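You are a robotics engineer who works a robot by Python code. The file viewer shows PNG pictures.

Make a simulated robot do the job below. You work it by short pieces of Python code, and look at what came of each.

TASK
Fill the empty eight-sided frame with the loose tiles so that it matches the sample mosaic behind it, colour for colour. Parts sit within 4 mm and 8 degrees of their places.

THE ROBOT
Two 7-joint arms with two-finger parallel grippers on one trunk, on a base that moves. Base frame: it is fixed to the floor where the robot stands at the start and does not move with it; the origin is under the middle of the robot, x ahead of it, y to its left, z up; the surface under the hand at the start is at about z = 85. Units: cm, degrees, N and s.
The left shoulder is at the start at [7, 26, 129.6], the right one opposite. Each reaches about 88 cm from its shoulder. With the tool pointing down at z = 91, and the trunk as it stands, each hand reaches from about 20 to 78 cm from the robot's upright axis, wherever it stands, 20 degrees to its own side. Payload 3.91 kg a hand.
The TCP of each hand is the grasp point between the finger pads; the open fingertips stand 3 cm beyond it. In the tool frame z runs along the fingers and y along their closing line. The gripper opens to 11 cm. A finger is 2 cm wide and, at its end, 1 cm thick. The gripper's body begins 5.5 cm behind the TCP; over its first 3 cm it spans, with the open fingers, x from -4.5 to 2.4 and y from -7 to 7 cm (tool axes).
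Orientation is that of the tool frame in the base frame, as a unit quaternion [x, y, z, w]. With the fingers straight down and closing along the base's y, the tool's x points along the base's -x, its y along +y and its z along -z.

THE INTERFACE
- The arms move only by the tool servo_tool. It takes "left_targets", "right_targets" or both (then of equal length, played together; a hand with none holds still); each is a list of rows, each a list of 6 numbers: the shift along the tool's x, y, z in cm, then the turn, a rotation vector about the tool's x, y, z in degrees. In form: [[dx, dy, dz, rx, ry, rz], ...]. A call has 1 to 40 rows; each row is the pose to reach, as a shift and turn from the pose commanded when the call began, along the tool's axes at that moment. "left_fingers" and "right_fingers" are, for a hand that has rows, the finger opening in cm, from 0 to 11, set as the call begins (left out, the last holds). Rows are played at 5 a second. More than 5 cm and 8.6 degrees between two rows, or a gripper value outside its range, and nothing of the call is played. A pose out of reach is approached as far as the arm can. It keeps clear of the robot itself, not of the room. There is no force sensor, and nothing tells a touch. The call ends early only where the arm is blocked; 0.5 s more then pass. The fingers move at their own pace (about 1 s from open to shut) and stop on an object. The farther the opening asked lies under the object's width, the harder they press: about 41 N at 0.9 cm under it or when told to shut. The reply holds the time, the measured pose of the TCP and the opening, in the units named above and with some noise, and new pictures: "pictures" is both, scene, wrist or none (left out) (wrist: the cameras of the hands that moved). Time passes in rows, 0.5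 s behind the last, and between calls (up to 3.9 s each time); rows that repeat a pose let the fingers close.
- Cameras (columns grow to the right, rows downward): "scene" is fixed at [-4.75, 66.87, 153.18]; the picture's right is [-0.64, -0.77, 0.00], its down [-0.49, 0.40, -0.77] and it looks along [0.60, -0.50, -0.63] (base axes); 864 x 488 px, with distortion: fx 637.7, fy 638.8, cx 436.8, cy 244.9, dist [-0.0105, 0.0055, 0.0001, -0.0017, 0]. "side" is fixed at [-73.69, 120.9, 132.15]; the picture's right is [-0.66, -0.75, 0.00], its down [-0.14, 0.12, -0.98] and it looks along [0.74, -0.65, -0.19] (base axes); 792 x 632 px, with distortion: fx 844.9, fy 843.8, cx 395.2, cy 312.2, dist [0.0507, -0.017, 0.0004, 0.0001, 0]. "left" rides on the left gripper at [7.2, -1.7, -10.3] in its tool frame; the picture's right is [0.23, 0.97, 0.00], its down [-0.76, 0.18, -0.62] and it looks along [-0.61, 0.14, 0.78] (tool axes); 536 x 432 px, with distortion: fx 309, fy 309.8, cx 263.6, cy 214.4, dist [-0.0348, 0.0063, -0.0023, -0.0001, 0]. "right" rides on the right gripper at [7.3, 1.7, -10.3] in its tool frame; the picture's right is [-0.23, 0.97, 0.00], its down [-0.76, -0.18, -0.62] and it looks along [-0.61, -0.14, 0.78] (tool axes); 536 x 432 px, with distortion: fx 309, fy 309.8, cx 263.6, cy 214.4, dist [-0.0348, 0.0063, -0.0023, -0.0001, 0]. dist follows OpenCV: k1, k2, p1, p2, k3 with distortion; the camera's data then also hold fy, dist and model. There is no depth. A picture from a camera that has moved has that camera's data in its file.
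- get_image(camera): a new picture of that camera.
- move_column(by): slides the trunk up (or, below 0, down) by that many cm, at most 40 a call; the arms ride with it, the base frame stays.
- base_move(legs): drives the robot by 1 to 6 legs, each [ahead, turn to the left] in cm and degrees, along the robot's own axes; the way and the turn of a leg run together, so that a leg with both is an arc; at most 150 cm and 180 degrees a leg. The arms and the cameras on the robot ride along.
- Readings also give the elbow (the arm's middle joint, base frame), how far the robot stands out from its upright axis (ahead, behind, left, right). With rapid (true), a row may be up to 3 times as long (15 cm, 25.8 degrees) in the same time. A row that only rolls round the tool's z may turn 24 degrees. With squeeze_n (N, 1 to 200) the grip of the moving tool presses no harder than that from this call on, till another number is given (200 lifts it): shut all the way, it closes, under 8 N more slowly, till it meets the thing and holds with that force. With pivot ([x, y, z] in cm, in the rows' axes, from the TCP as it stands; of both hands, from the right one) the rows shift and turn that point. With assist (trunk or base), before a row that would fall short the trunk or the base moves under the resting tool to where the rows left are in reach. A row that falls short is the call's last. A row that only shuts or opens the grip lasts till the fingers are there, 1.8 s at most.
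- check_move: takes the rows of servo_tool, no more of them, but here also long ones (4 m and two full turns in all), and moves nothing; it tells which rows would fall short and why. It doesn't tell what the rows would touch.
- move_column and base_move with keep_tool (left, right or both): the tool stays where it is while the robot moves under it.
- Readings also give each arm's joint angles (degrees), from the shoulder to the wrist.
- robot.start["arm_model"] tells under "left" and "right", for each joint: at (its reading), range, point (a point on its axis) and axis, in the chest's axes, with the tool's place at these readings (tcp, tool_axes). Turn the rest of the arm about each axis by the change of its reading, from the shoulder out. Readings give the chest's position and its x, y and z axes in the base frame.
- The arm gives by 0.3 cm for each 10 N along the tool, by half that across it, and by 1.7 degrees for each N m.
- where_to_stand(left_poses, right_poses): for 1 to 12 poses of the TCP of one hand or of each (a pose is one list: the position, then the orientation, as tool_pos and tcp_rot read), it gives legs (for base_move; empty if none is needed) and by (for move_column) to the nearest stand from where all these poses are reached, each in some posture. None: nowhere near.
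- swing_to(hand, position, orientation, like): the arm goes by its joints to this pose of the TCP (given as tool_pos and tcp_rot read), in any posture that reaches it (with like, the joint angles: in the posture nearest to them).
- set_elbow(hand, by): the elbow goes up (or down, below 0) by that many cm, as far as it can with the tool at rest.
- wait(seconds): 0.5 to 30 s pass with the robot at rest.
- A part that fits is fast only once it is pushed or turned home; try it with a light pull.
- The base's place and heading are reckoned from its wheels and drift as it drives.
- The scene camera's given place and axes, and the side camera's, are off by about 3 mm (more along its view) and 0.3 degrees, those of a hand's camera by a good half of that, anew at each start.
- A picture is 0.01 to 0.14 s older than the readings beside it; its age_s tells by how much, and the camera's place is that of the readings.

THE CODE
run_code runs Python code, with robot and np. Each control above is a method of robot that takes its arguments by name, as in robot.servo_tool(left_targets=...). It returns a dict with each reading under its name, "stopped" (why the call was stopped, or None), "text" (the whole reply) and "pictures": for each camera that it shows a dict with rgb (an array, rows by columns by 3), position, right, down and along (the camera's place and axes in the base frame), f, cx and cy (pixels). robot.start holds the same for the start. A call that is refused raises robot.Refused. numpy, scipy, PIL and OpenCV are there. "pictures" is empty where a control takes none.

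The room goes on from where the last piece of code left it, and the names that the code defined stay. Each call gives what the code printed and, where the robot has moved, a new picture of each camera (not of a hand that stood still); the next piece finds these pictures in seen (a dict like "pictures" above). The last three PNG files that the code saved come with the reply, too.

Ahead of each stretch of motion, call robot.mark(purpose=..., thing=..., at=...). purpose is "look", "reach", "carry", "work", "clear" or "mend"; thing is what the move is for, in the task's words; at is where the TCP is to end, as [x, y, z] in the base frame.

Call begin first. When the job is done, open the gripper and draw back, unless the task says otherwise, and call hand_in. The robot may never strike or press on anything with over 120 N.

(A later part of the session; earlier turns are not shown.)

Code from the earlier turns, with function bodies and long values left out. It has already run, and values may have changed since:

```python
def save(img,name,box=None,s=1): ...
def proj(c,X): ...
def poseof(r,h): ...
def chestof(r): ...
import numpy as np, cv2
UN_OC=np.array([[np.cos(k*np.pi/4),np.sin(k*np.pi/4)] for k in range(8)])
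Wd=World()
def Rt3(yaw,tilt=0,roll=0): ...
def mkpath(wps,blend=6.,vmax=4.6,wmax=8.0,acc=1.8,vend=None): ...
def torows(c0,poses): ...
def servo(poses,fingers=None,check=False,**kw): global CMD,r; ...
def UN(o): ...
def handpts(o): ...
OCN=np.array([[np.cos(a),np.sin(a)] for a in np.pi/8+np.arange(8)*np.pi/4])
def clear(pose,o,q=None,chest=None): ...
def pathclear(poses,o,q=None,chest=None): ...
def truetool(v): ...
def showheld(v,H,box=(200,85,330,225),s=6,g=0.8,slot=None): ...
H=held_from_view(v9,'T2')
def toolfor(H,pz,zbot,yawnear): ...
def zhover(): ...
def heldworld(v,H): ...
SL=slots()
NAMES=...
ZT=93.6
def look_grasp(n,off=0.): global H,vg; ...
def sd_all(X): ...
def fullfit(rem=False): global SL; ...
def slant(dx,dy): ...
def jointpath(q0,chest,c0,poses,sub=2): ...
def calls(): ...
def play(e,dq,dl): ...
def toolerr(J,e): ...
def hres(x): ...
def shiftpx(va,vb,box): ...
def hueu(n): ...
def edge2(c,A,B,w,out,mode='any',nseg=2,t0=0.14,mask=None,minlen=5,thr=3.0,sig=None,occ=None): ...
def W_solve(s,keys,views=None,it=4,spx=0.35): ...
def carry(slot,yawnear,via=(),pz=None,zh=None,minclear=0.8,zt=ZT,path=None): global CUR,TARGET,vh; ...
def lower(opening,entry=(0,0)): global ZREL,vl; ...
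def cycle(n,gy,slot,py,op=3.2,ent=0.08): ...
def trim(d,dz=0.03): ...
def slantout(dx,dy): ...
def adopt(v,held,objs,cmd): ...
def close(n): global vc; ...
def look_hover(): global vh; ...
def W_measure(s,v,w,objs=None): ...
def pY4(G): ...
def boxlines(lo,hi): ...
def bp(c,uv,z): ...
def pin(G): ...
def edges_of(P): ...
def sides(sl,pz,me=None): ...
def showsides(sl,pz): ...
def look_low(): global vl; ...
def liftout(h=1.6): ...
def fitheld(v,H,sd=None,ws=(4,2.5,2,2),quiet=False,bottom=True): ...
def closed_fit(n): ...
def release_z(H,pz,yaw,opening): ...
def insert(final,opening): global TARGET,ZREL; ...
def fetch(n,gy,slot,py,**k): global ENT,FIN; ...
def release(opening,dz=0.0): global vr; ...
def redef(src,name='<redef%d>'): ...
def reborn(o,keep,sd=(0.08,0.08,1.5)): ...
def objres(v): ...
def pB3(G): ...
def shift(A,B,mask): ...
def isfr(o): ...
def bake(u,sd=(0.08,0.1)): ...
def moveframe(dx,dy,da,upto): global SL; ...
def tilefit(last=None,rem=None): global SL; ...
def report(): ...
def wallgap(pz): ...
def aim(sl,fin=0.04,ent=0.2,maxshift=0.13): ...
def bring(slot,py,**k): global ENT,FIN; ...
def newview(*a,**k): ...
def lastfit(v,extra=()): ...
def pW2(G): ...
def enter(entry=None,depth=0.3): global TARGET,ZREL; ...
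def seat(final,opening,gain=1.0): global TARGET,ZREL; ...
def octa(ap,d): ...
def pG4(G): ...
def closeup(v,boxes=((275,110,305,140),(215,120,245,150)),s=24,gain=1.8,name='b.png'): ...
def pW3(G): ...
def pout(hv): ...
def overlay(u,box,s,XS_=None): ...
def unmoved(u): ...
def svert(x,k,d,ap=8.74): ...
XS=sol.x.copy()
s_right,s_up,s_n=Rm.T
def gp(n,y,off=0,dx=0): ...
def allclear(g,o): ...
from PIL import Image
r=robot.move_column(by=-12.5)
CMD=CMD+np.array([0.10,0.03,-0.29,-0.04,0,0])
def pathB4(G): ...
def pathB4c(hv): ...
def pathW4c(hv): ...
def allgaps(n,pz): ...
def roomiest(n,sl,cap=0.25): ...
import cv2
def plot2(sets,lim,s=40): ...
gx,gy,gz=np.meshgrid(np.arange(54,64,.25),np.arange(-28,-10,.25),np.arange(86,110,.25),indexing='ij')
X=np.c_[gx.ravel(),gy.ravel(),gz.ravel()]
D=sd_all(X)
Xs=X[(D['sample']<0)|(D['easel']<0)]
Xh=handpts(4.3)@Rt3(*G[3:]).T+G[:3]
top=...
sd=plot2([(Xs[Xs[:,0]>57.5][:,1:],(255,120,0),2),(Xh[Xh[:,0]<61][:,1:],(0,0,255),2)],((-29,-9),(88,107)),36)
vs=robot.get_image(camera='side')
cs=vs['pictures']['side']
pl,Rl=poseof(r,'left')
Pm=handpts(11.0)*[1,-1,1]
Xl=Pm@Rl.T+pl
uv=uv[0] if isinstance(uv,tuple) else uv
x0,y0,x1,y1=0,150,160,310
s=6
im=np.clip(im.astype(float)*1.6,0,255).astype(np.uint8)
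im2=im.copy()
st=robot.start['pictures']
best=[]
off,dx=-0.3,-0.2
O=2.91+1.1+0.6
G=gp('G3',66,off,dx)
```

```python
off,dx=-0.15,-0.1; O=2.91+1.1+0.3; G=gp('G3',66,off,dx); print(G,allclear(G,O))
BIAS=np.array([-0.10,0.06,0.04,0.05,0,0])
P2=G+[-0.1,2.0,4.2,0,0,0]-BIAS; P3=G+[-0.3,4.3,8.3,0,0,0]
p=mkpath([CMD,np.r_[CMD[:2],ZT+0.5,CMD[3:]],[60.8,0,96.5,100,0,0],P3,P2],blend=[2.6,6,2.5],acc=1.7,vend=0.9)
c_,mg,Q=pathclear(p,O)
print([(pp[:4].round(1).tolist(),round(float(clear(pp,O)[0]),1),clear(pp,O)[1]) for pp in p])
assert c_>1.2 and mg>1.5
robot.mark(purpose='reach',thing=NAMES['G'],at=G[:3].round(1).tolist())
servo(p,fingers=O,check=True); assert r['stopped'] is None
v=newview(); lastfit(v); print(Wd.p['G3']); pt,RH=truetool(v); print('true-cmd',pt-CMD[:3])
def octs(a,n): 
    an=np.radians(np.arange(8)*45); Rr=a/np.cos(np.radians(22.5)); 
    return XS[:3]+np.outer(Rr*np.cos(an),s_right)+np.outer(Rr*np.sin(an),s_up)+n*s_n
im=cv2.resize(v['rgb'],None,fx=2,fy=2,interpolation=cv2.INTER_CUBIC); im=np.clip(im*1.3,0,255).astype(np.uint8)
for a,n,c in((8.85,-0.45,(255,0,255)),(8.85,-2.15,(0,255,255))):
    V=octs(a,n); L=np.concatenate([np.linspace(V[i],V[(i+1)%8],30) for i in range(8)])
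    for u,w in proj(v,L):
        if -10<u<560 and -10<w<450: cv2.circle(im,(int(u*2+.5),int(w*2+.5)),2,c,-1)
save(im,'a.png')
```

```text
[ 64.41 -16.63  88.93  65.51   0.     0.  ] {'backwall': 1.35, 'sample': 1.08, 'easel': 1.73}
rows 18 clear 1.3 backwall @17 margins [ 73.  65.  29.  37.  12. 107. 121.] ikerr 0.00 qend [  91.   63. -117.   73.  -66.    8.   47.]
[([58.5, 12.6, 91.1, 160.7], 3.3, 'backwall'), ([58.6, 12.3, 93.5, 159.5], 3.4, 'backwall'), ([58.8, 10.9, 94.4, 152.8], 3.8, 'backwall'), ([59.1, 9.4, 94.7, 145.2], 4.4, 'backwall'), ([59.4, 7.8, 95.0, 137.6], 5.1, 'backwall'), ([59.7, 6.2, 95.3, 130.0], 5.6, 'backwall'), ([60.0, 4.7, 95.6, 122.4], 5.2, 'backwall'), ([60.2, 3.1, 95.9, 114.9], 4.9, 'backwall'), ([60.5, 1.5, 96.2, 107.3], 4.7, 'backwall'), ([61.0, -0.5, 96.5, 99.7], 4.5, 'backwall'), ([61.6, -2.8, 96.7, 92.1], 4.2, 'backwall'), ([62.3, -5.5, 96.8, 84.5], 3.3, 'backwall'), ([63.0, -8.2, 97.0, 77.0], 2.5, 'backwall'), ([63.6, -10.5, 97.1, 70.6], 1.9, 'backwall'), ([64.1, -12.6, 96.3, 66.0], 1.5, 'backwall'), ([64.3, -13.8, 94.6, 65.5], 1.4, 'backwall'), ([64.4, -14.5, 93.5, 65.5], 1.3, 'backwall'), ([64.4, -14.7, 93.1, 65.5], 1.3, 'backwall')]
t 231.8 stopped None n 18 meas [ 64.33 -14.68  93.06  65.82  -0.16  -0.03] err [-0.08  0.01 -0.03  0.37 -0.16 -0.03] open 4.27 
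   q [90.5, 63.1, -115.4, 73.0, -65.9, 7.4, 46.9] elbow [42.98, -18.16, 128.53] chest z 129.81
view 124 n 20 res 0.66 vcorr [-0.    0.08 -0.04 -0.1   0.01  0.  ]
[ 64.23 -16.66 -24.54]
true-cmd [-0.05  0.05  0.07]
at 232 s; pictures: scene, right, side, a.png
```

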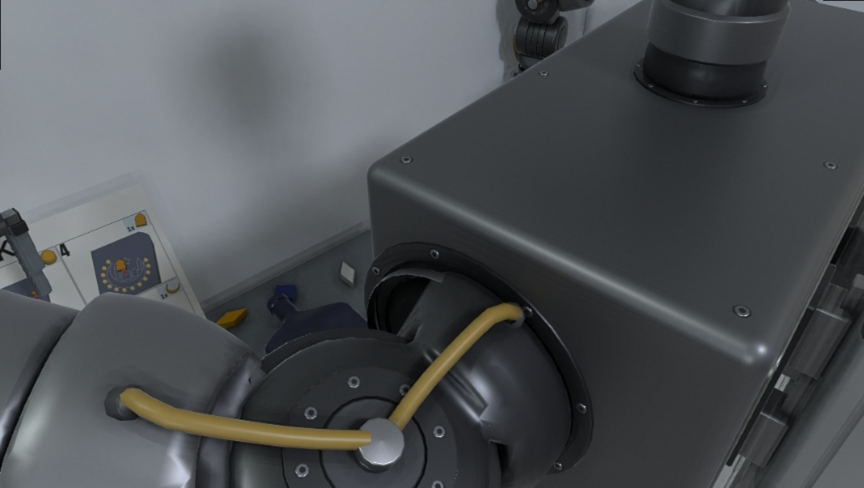

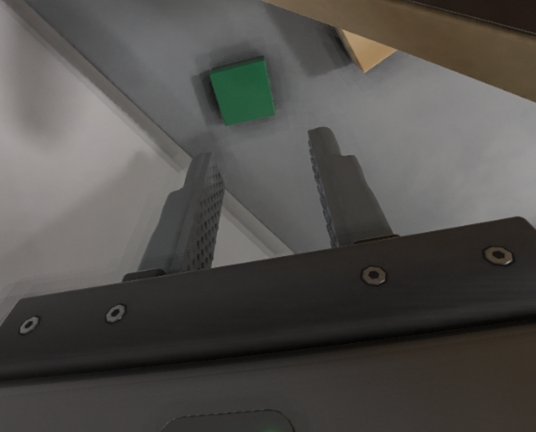

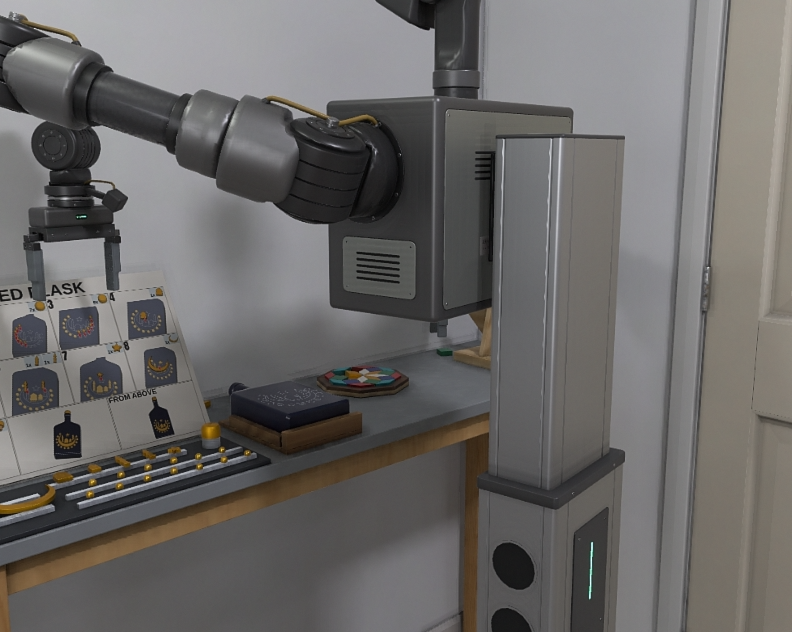

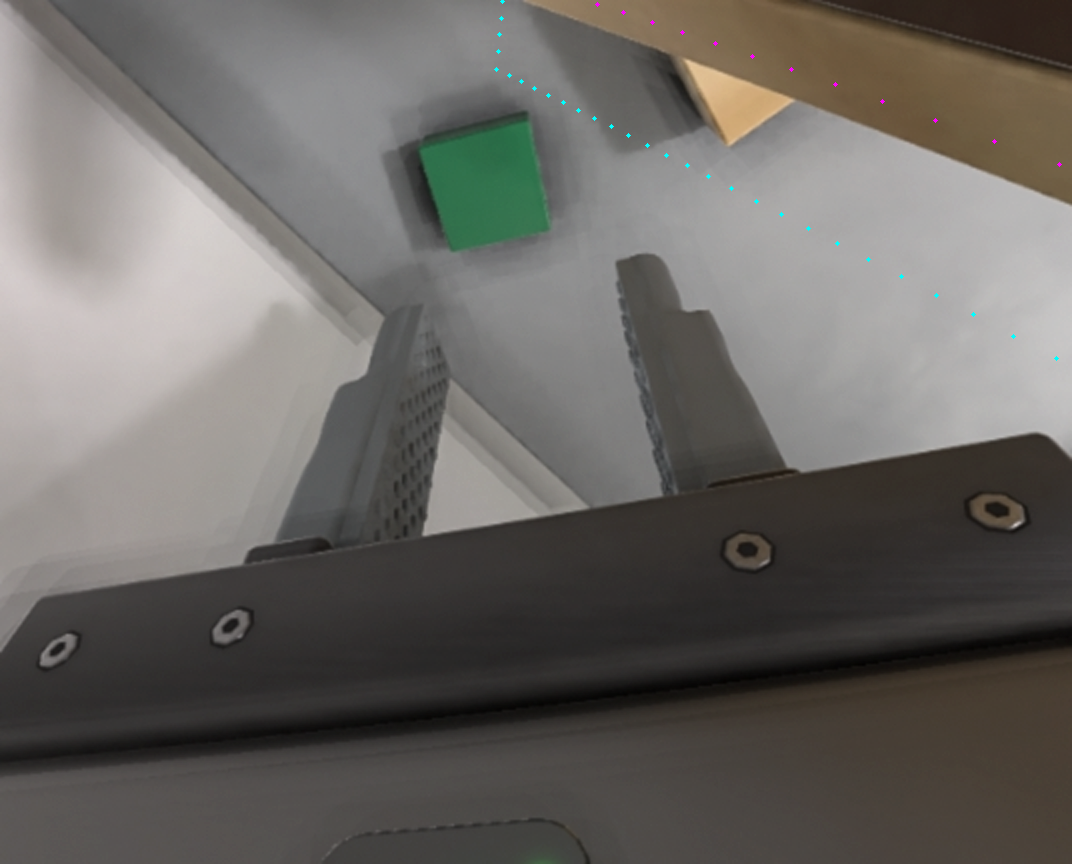

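```python
Vo=Wd.pts('F','ot',UN_OC)[:,:2]; ap=np.linalg.norm(Vo-Wd.p['F'][:2],axis=1).mean()*np.cos(np.radians(22.5)); print('outer apothem',ap)
v124=v; v112=[u for u in Wd.views if u['id']==112][0]
def ov(u,sh=np.zeros(3),ap=ap):
    im=cv2.resize(u['rgb'],None,fx=2,fy=2,interpolation=cv2.INTER_CUBIC); im=np.clip(im*1.3,0,255).astype(np.uint8)
    for a,n,c in((ap,-0.48,(255,0,255)),(ap,-1.13,(0,255,0)),(ap,-1.99,(0,255,255))):
        V=octs(a,n)+sh; L=np.concatenate([np.linspace(V[i],V[(i+1)%8],40) for i in range(8)])
        for uu,w in proj(u,L):
            if -10<uu<560 and -10<w<450: cv2.circle(im,(int(uu*2+.5),int(w*2+.5)),1,c,-1)
    return im
save(np.concatenate([ov(v124)[:620],ov(v112)[:620,:600]],1),'a.png')
```

```text
outer apothem 8.737656810721303
at 232 s; pictures: a.png
```

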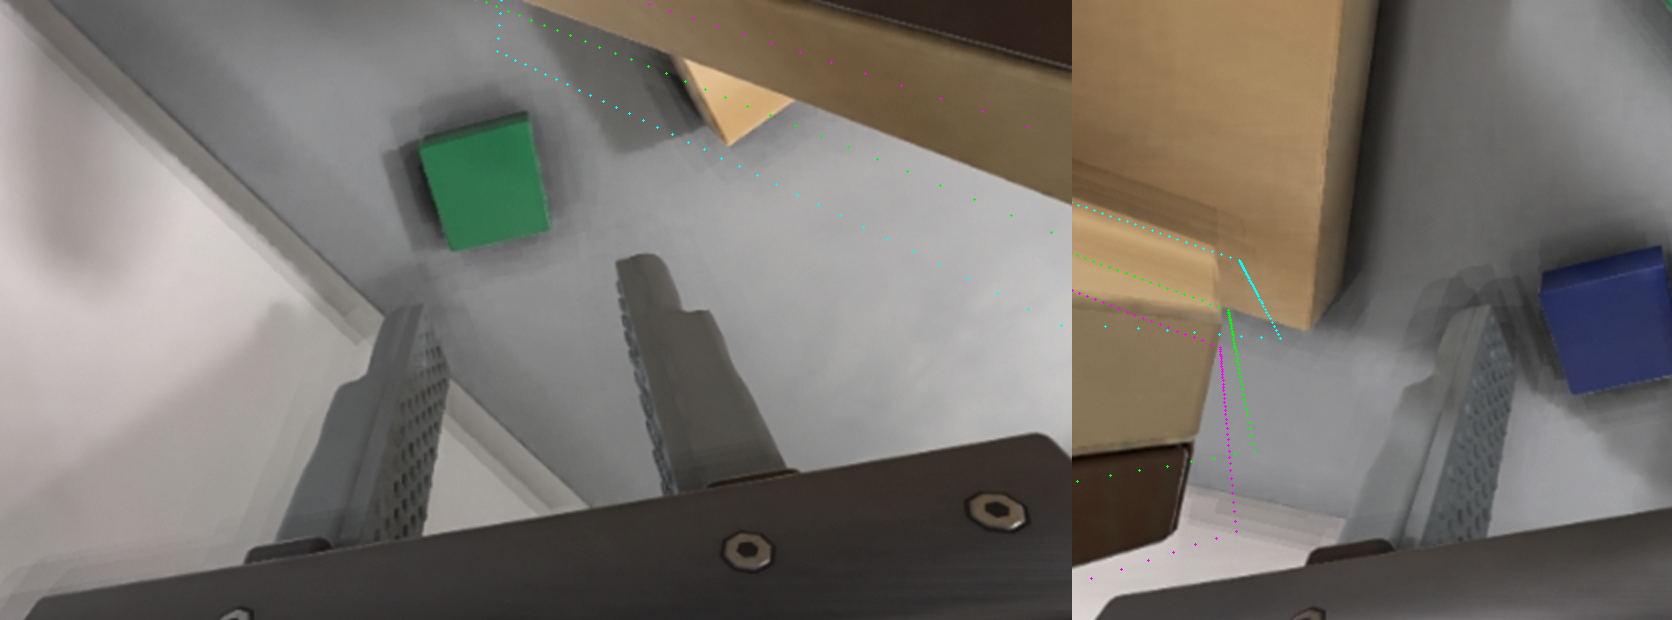

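```python
from scipy.optimize import least_squares
for n in(-1.99,): print(proj(v112,octs(ap,n)).round(0)); print(proj(v124,octs(ap,n)).round(0))
def linedist(u,V,i,pts):
    L=np.linspace(V[i],V[(i+1)%8],200); q=proj(u,L); ok=q[:,0]>-5000; q=q[ok]; out=[]
    for p_ in pts:
        j=np.linalg.norm(q-p_,axis=1).argmin(); j=min(j,len(q)-2); t=q[j+1]-q[j]; t/=np.linalg.norm(t); out.append((p_-q[j])@[t[1],-t[0]])
    return out
# with the octagon's vertices at 22.5+45k or 45k?
print(OCN[0], octs(ap,-1.99)[:2])
```

```text
[[   104.    169.]
 [-10000. -10000.]
 [-10000. -10000.]
 [-10000. -10000.]
 [-10000. -10000.]
 [-10000. -10000.]
 [   -71.     77.]
 [    84.    130.]]
[[   248.     25.]
 [   679.    236.]
 [-10000. -10000.]
 [-10000. -10000.]
 [-10000. -10000.]
 [-10000. -10000.]
 [-10000. -10000.]
 [   264.   -167.]]
[0.92 0.38] [[ 60.63 -20.08  95.47]
 [ 57.91 -16.96 101.41]]
at 232 s; pictures: none, as the robot has not moved
```

```python
def res(sh):
    B_,I_,F_=octs(ap,-1.99)+sh,octs(ap,-1.13)+sh,octs(ap,-0.48)+sh
    R_=list(proj(v112,B_[7])-[71,122.7])+list(proj(v112,B_[0])-[74,161.7])+list(proj(v112,I_[0])-[60.7,220.7])+list(proj(v112,F_[0])-[52.7,265])
    R_+=linedist(v124,B_,0,[np.array([262.5,0]),np.array([535,102.])])+linedist(v124,I_,0,[np.array([400.,0]),np.array([535,34.])])
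    return np.array(R_)
o=least_squares(res,np.zeros(3)); print(o.x,res(o.x).round(1)); sh=o.x
save(np.concatenate([ov(v124,sh)[:620],ov(v112,sh)[:620,:600]],1),'a.png')
XS0=XS.copy(); XS=XS.copy(); XS[:3]+=sh
for off,dx in((-0.15,-0.1),(0,-0.1),(0,-0.3),(0,0),(0.1,-0.2)):
    g=gp('G3',66,off,dx); print(off,dx,allclear(g,O),allclear(g+[0,0.15,0.6,0,0,0],O))
XS1=XS.copy(); XS=XS0.copy()
```

```text
[-0.53 -0.26 -0.19] [-1.1  6.9 -1.9  4.8 -0.1 -0.3 -0.2 -6.  -2.8 -4.4  1.9  4.7]
-0.15 -0.1 {'backwall': 1.35, 'sample': 1.12, 'easel': 1.73} {'backwall': 1.34, 'sample': 1.33, 'easel': 1.73}
0 -0.1 {'backwall': 1.48, 'sample': 1.04, 'easel': 1.59} {'backwall': 1.48, 'sample': 1.24, 'easel': 1.59}
0 -0.3 {'backwall': 1.39, 'sample': 0.91, 'easel': 1.67} {'backwall': 1.39, 'sample': 1.14, 'easel': 1.67}
0 0 {'backwall': 1.53, 'sample': 1.12, 'easel': 1.55} {'backwall': 1.52, 'sample': 1.3, 'easel': 1.55}
0.1 -0.2 {'backwall': 1.53, 'sample': 0.92, 'easel': 1.54} {'backwall': 1.52, 'sample': 1.12, 'easel': 1.54}
at 232 s; pictures: a.png
```

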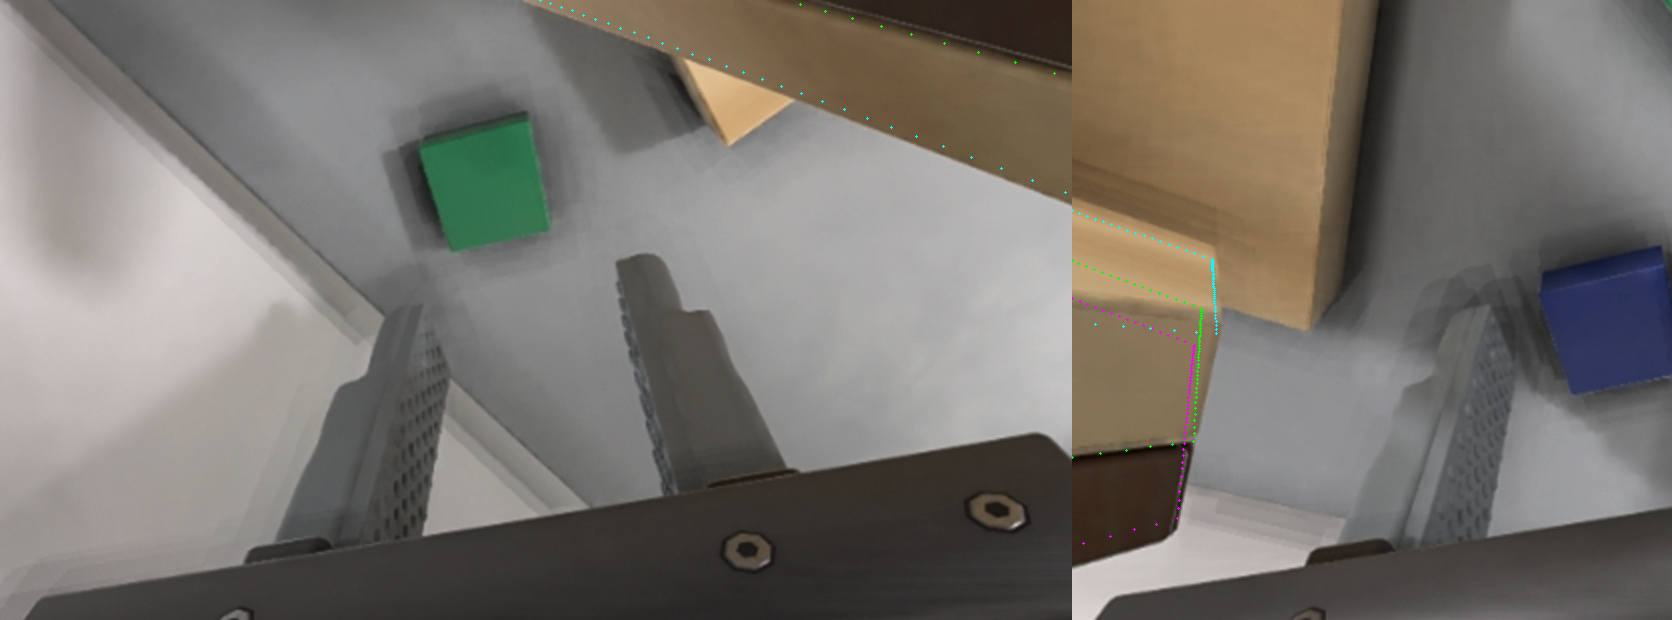

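```python
G=gp('G3',66,-0.15,-0.03); Gc=G-np.array([-0.06,0.05,0.05,0.1,0,0])
p=mkpath([CMD,Gc+[0,0.2,0.8,0,0,0],Gc],blend=[0.6],acc=1.2,vend=0.6)
for XS in (XS1,XS0): c_,mg,Q=pathclear(p,O); assert c_>0.95
print(p[:,:4].round(2))
servo(p,check=True); assert r['stopped'] is None
look_grasp('G3'); Wd.show(vg,'a.png',(0,0,536,290),3)
```

```text
rows 5 clear 1.2 sample @4 margins [ 80.  84.  30.  64.  19. 105. 125.] ikerr 0.00 qend [  85.   61. -117.   66.  -60.   10.   44.]
rows 5 clear 1.0 sample @3 margins [ 80.  84.  30.  64.  19. 105. 125.] ikerr 0.00 qend [  85.   61. -117.   66.  -60.   10.   44.]
[[ 64.42 -14.96  92.58  65.44]
 [ 64.43 -15.72  91.19  65.41]
 [ 64.44 -16.38  89.95  65.37]
 [ 64.44 -16.67  89.16  65.36]
 [ 64.44 -16.74  88.88  65.36]]
t 233.3 stopped None n 5 meas [ 64.36 -16.72  88.84  65.82  -0.16  -0.03] err [-0.08  0.02 -0.04  0.46 -0.16 -0.03] open 4.27 
   q [84.1, 61.5, -115.9, 65.9, -60.0, 9.6, 43.1] elbow [43.38, -17.34, 126.3] chest z 129.81
view 125 n 20 res 0.72 vcorr [-0.03  0.06 -0.01 -0.09 -0.01 -0.  ]
true-cmd [-0.02  0.05  0.02]
tile in hand before closing [-0.057  0.185 -2.63 ] angle -0.40 tilt [0.   0.26]
depth 0.37 OK
at 233 s; pictures: scene, right, side, a.png
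```

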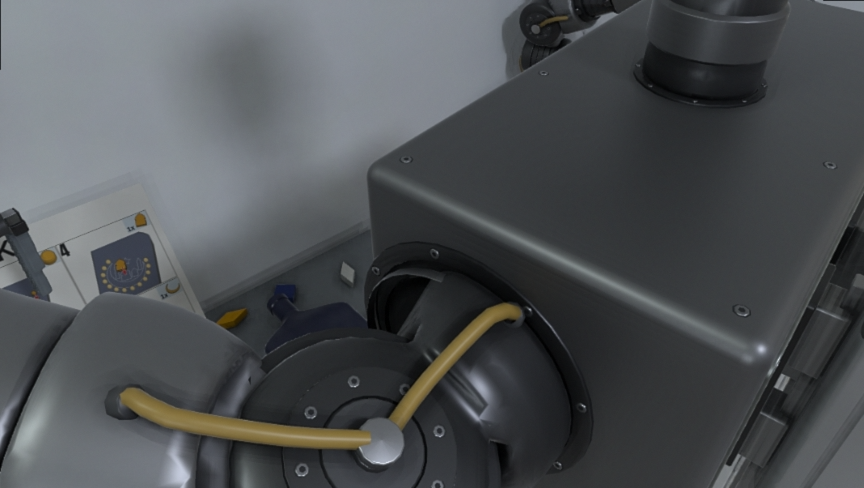

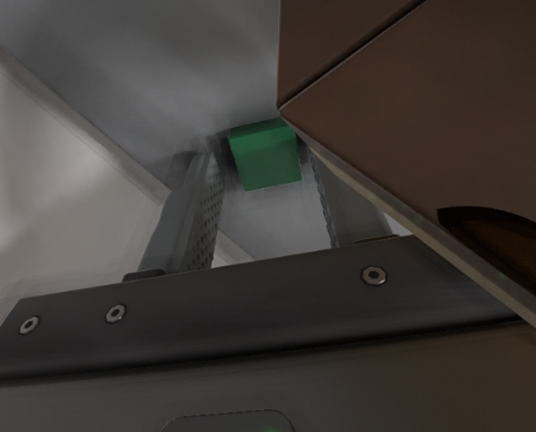

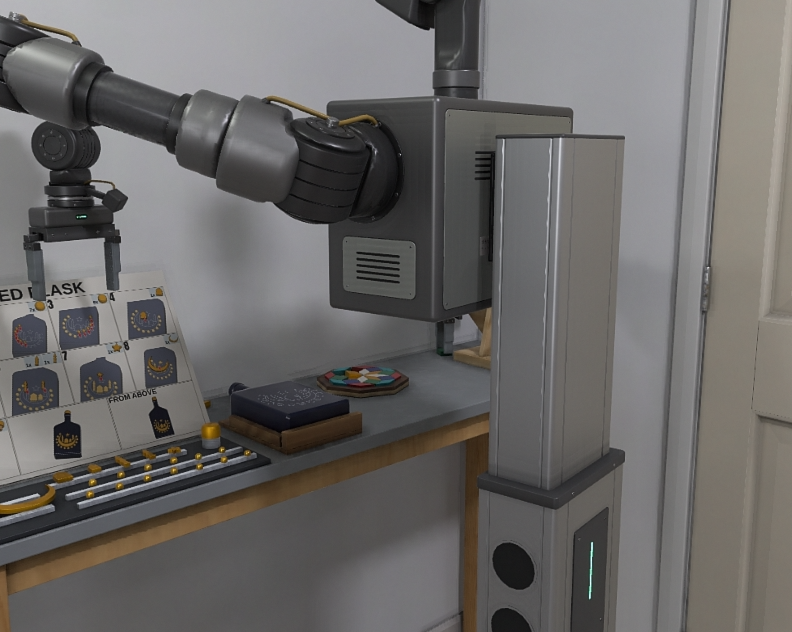

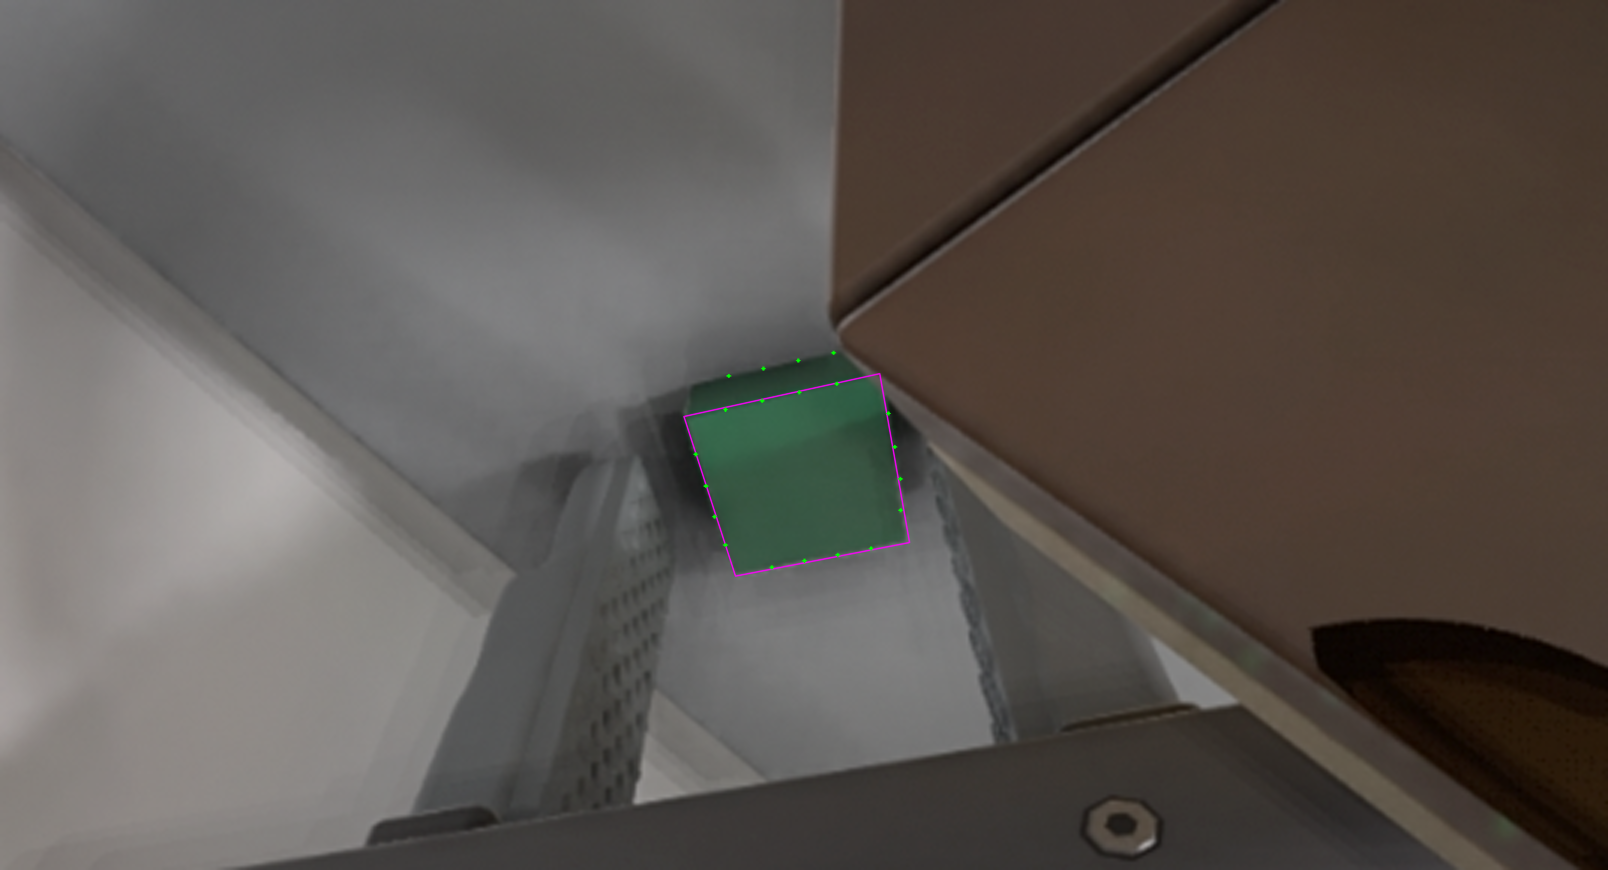

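```python
close('G3')
E=roomiest('G3','q7'); ENT,FIN=aim('q7'); print(ENT,FIN); showsides('q7',ENT); print(wallgap(E),wallgap(ENT))
HBIAS=np.array([-0.22,0.03,0.0,0,0,0])
hv=toolfor(H,E,zhover(),25)-HBIAS; print(hv)
def pathG3c(hv): return mkpath([CMD,CMD+[0,0.2,0.8,0,0,0],CMD+[-0.1,2.1,4.2,0,0,0],CMD+[-0.3,4.5,8.0,0,0,0],[62.8,-3,96.5,55,0,0],np.r_[hv[:2],ZT+0.8,hv[3:]],hv],blend=[0.4,1.5,2.0,5,1.5],acc=1.3,vend=0.4)
p=pathG3c(hv)
for XS in (XS1,XS0): c_,mg,Q=pathclear(p,2.91)
for pp,qq in zip(p,Q): 
    c=clear(pp,2.91,qq[:7],chestof(r)); print(pp[:4].round(1),round(c[0],1),c[1],qq[:7].round(0))
print(robot.check_move(right_targets=torows(CMD,p))['text'])
save(showheld(vc,H,s=5),'b.png')
```

```text
t 233.8 stopped None n 1 meas [ 64.36 -16.73  88.85  65.35  -0.16  -0.03] err [-0.08  0.01 -0.03 -0.02 -0.16 -0.03] open 2.85 
   q [84.1, 61.5, -115.7, 65.9, -60.2, 9.6, 43.5] elbow [43.15, -17.3, 126.85] chest z 129.81
settle while closing [0. 0. 0.] n 0 [] read dz 0.01
size says -0.12
mu [-0.057  0.012 -2.682  0.     0.     0.256]
held [-0.102  0.012 -2.705  0.073 -0.005  0.362] n 24 rms 0.79
roomiest q7 [ 60.92  12.84 385.34] off [-0.1   0.    0.08] {'o0': 0.2, 's0': 0.11, 'o7': 0.12, 'q6': 0.21, 's7': 0.14, 'wall': 0.13}
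[ 60.95  12.85 385.45] [ 60.95  12.85 385.45]
   sides [('s0', [0.11, 0.12]), ('s7', [0.2, 0.17]), ('o7', [0.11, 0.11]), ('o0', [0.17, 0.18])]
(np.float64(0.17449010280933663), array([ 0.94, -0.34])) (np.float64(0.15074887501772594), array([ 0.94, -0.34]))
[61.24 12.85 91.31 25.27  0.    0.  ]
rows 16 clear 1.3 sample @0 margins [ 75.  65.  31.  45.   9. 106.  41.] ikerr 0.00 qend [  83.   42. -104.   97.  -72.   -7.  130.]
rows 16 clear 1.0 sample @0 margins [ 75.  65.  31.  45.   9. 106.  41.] ikerr 0.00 qend [  83.   42. -104.   97.  -72.   -7.  130.]
[ 64.4 -16.6  89.5  65.4] 1.0 sample [  85.   62. -116.   66.  -61.    9.   44.]
[ 64.4 -15.7  91.2  65.4] 1.3 backwall [  87.   62. -115.   70.  -64.    8.   45.]
[ 64.3 -14.1  93.9  65.4] 1.4 backwall [  91.   63. -114.   74.  -68.    7.   48.]
[ 64.  -11.1  96.7  64.1] 1.6 backwall [  95.   64. -112.   81.  -72.    5.   55.]
[63.4 -6.8 96.7 59.3] 2.2 backwall [  94.   62. -110.   88.  -73.    2.   68.]
[62.8 -2.9 96.4 53.9] 2.7 backwall [  92.   59. -109.   92.  -73.    1.   80.]
[62.4  0.7 96.  48. ] 3.2 backwall [  91.   56. -107.   95.  -74.   -1.   92.]
[62.1  3.7 95.6 42.4] 3.7 backwall [  90.   53. -106.   97.  -74.   -2.  103.]
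[61.9  6.4 95.3 37.4] 3.8 arm_backwall [  89.   50. -105.   98.  -74.   -3.  112.]
[61.6  8.7 94.9 33. ] 3.8 arm_backwall [  88.   48. -105.   99.  -74.   -4.  119.]
[61.5 10.7 94.7 29.4] 3.9 arm_backwall [  87.   45. -104.   99.  -75.   -4.  125.]
[61.3 12.3 94.3 26.4] 3.9 arm_backwall [  87.   43. -104.   99.  -75.   -5.  130.]
[61.2 12.8 93.1 25.3] 3.8 arm_backwall [  85.   42. -104.   98.  -74.   -6.  131.]
[61.2 12.8 92.1 25.3] 3.8 arm_backwall [  84.   42. -104.   97.  -73.   -6.  131.]
[61.2 12.8 91.5 25.3] 3.7 arm_backwall [  84.   42. -104.   97.  -72.   -7.  130.]
[61.2 12.8 91.3 25.3] 3.7 arm_backwall [  83.   42. -104.   97.  -72.   -7.  130.]
every row is in reach
at 234 s; pictures: scene, right, side, b.png
```

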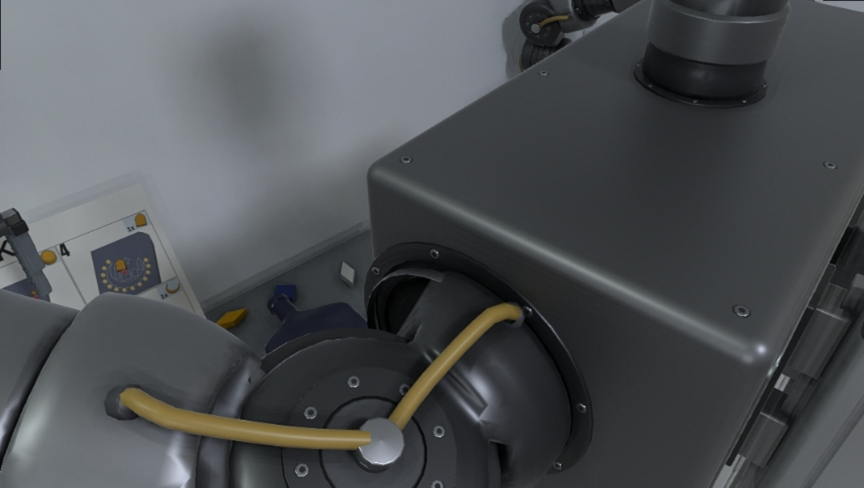

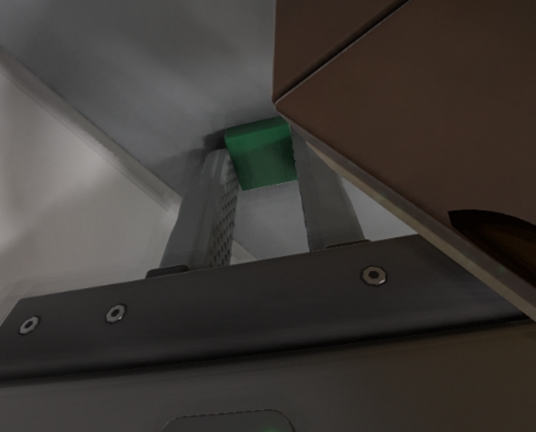

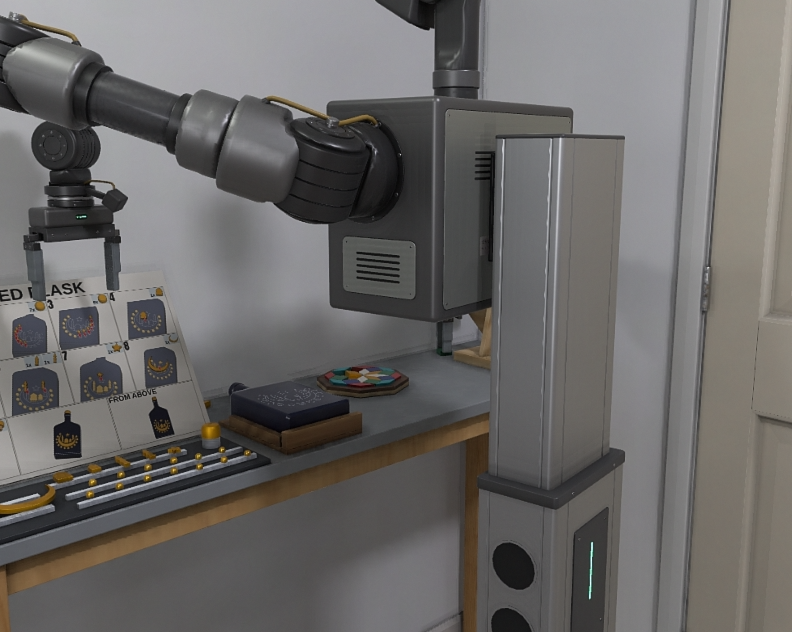

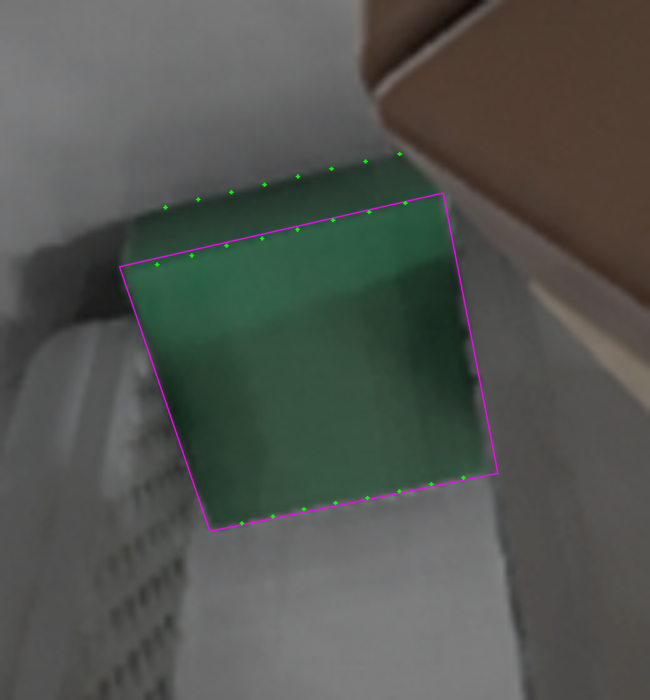

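```python
H['mu'][2]=-2.635; H['x']=H['mu'].copy(); H['sz']=0.015; fitheld(vc,H); H['x0']=H['x'].copy()
XS=XS1.copy()
ENT=(E+ENT)/2; carry('q7',25,pz=ENT,path=pathG3c,minclear=1.0)
hw,_=heldworld(vh,H); print({k:round(float(g),2) for k,g in allgaps('G3',hw[[0,1,3]]).items() if g<0.35}); showsides('q7',hw[[0,1,3]]); E=roomiest('G3','q7')
```

```text
held [-0.128  0.012 -2.65   0.063 -0.005  0.374] n 24 rms 0.95
rows 16 clear 1.3 sample @0 margins [ 75.  65.  31.  45.   9. 106.  41.] ikerr 0.00 qend [  83.   42. -104.   96.  -72.   -7.  130.]
t 237.5 stopped None n 16 meas [61.15 13.01 91.36 25.29 -0.17  0.27] err [-0.12  0.15  0.1  -0.04 -0.17  0.27] open 2.81 
   q [86.7, 41.0, -110.0, 97.6, -68.4, -5.7, 132.0] elbow [51.25, -6.17, 126.96] chest z 129.79
view 127 n 75 res 0.17 vcorr [-0.11 -0.09 -0.01  0.12 -0.19  0.25]
view 127 n 75 res 0.17 vcorr [-0.11 -0.09 -0.01  0.12 -0.19  0.25]
held [-0.121  0.012 -2.628  0.197 -0.016  0.177] n 24 rms 0.73
in-hand change [0.007 0.    0.022 0.134]
true-cmd [-0.19 -0.02  0.04]
tile [60.975 12.784 87.536 25.087] tilt [0.08 0.35] -> d [-0.043  0.063 -1.532  0.309]
{'o0': 0.18, 's0': 0.18, 'o7': 0.03, 'q6': 0.22, 's7': 0.16, 'wall': 0.06}
   sides [('s0', [0.19, 0.18]), ('s7', [0.2, 0.16]), ('o7', [0.05, 0.03]), ('o0', [0.18, 0.18])]
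roomiest q7 [ 60.92  12.84 385.34] off [-0.1   0.    0.08] {'o0': 0.2, 's0': 0.11, 'o7': 0.12, 'q6': 0.21, 's7': 0.14, 'wall': 0.13}
at 237 s; pictures: scene, right, side, a.png, b.png
```

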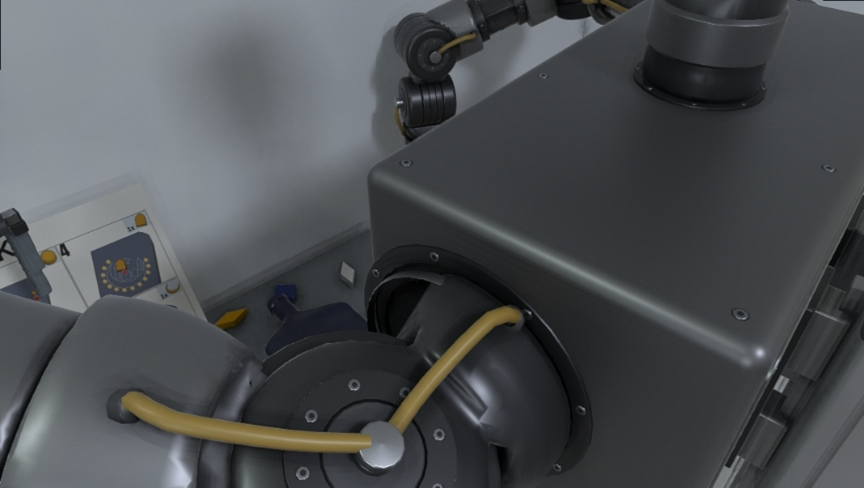

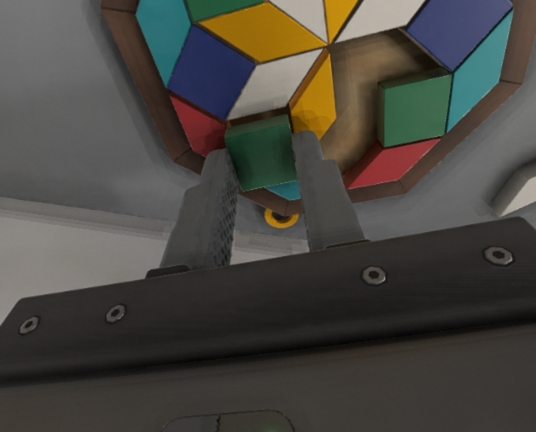

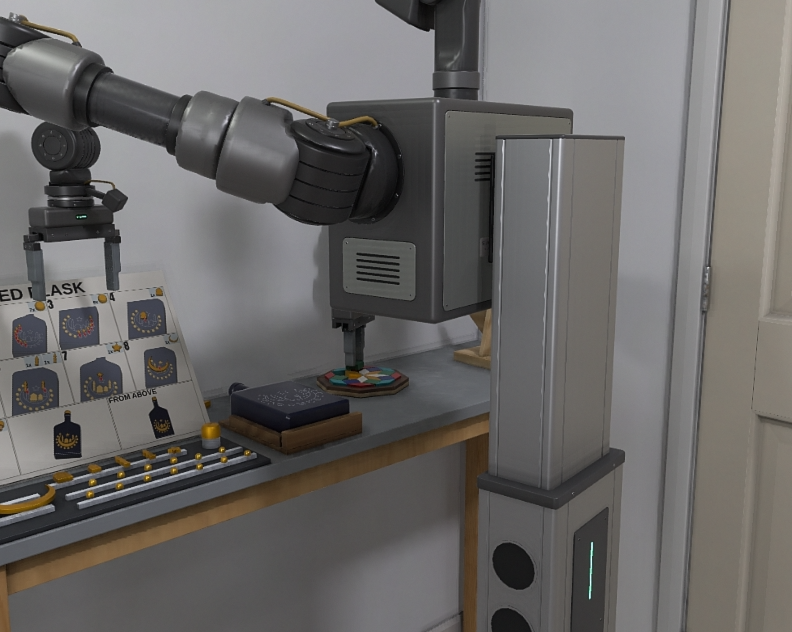

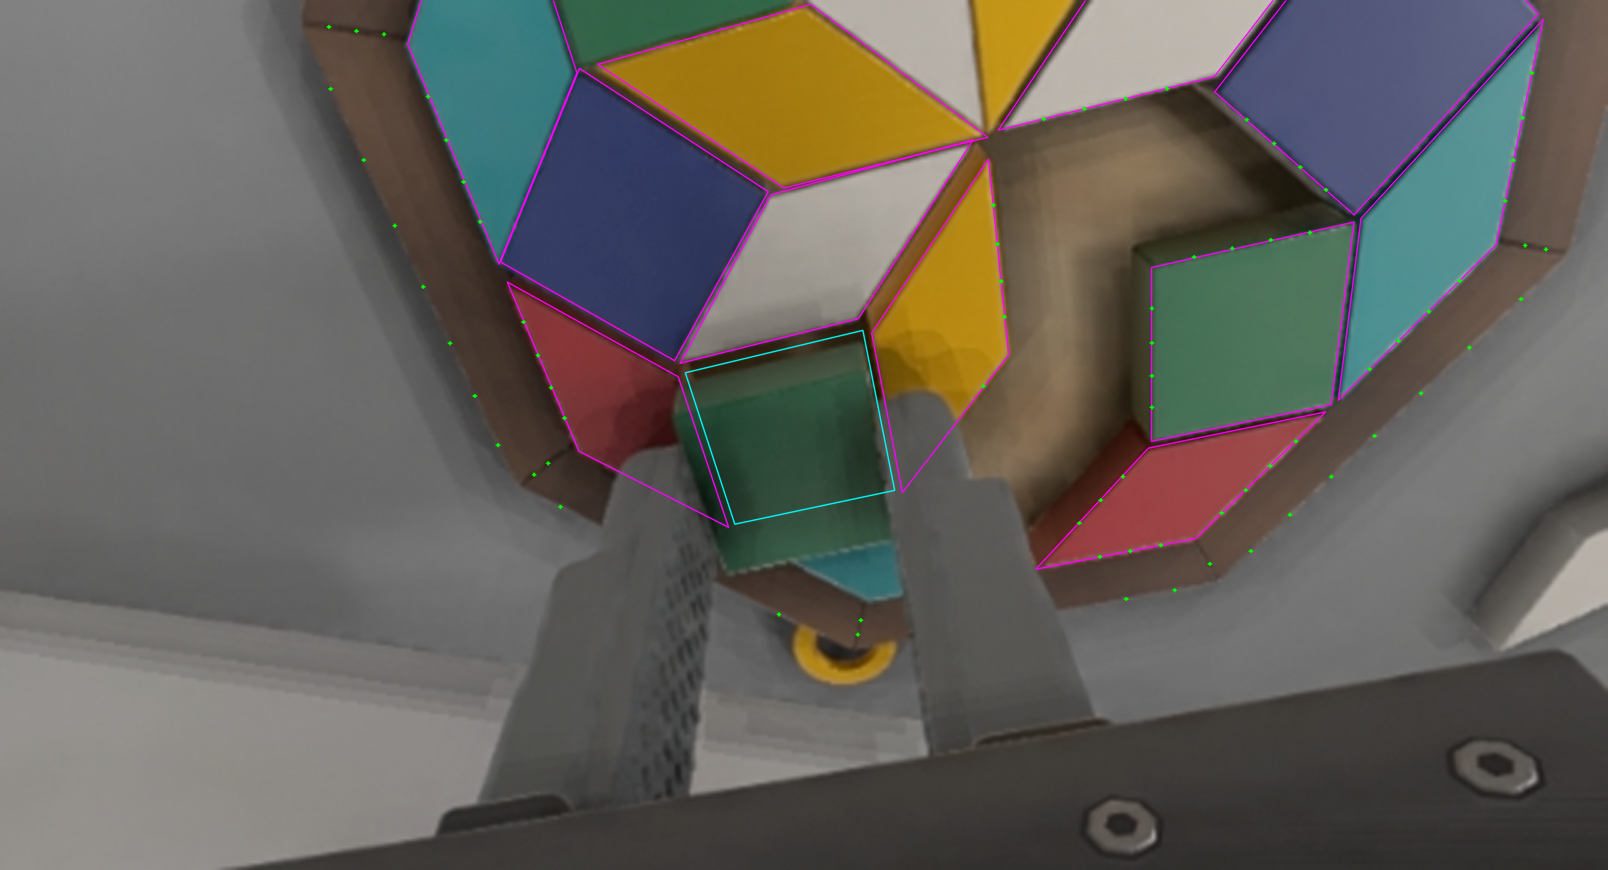

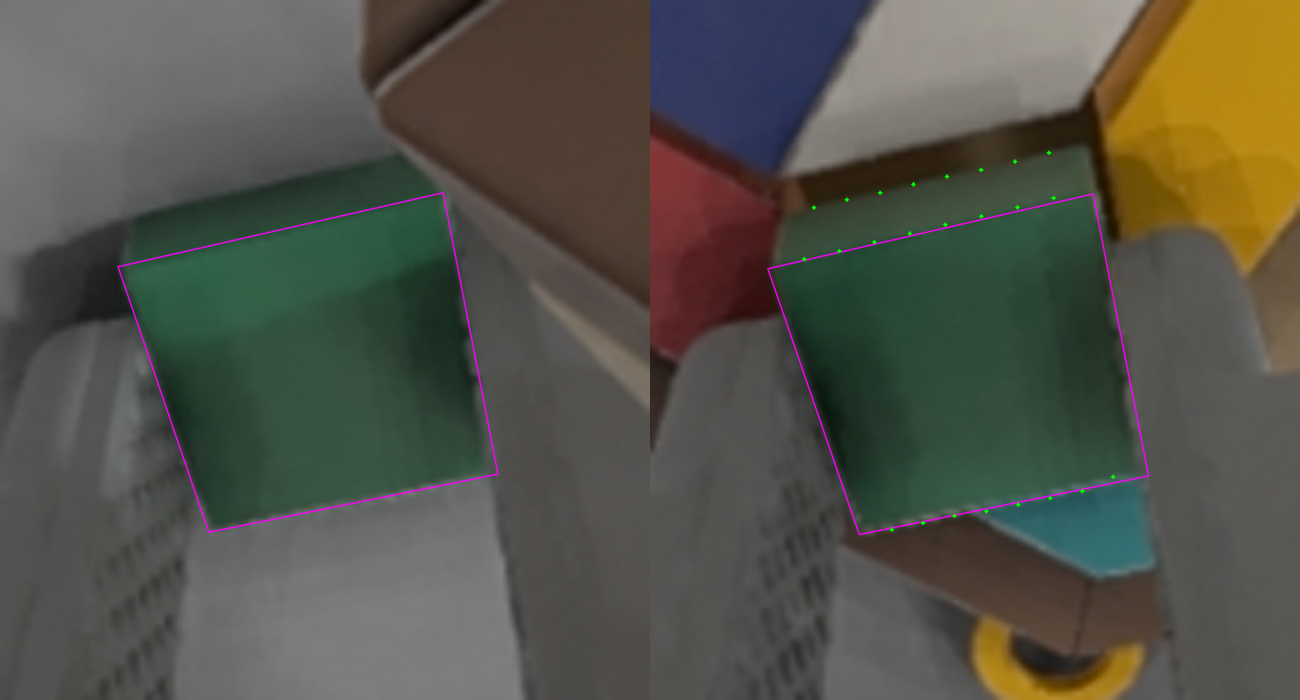

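```python
EB=np.array([-0.22,0.02,0.0])
d=enter(ENT)
hw,_=heldworld(vl,H); print({k:round(float(g),2) for k,g in allgaps('G3',hw[[0,1,3]]).items() if g<0.35})
for s_ in ('q0','s1','s2'): print(s_,end=''); showsides(s_,SL[s_][1])
```

```text
tile [60.975 12.784 87.536 25.087] tilt [0.08 0.35] -> d [-0.043  0.063 -0.406  0.309]
hover err [-0.18 -0.03  0.04 -0.38] pred [-0.2  -0.02  0.02 -0.3 ]
t 238.5 stopped None n 4 meas [61.08 12.98 90.77 25.77 -0.17  0.27] err [-0.17  0.07  0.2   0.2  -0.17  0.27] open 2.81 
   q [85.8, 40.8, -110.2, 97.1, -67.8, -6.2, 131.2] elbow [51.3, -6.23, 126.24] chest z 129.79
view 128 n 75 res 0.19 vcorr [-0.03 -0.14  0.07  0.13 -0.21  0.32]
view 128 n 75 res 0.18 vcorr [-0.03 -0.14  0.07  0.13 -0.21  0.32]
true-cmd [-0.23 -0.02  0.04]
in-hand vs hover [-0.044 -0.    -0.014 -0.098  0.004  0.181]
tile [60.897 12.829 86.849 25.496] tilt [0.14 0.34] -> d [ 0.035  0.018 -0.019 -0.1  ]
   sides [('s0', [0.11, 0.12]), ('s7', [0.14, 0.12]), ('o7', [0.12, 0.12]), ('o0', [0.23, 0.24])]
{'o0': 0.23, 's0': 0.11, 'o7': 0.12, 'q6': 0.19, 's7': 0.12, 'wall': 0.15}
q0   sides [None, ('s0', [0.04, 0.04]), ('o0', [0.13, 0.14]), ('o1', [0.1, 0.1])]
s1   sides [('q1', [0.11, 0.12]), None, ('s0', [0.05, 0.05]), None]
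s2   sides [('q2', [0.04, 0.06]), ('s3', [0.21, 0.22]), None, ('q1', [0.1, 0.11])]
at 239 s; pictures: scene, right, side, a.png, b.png
```

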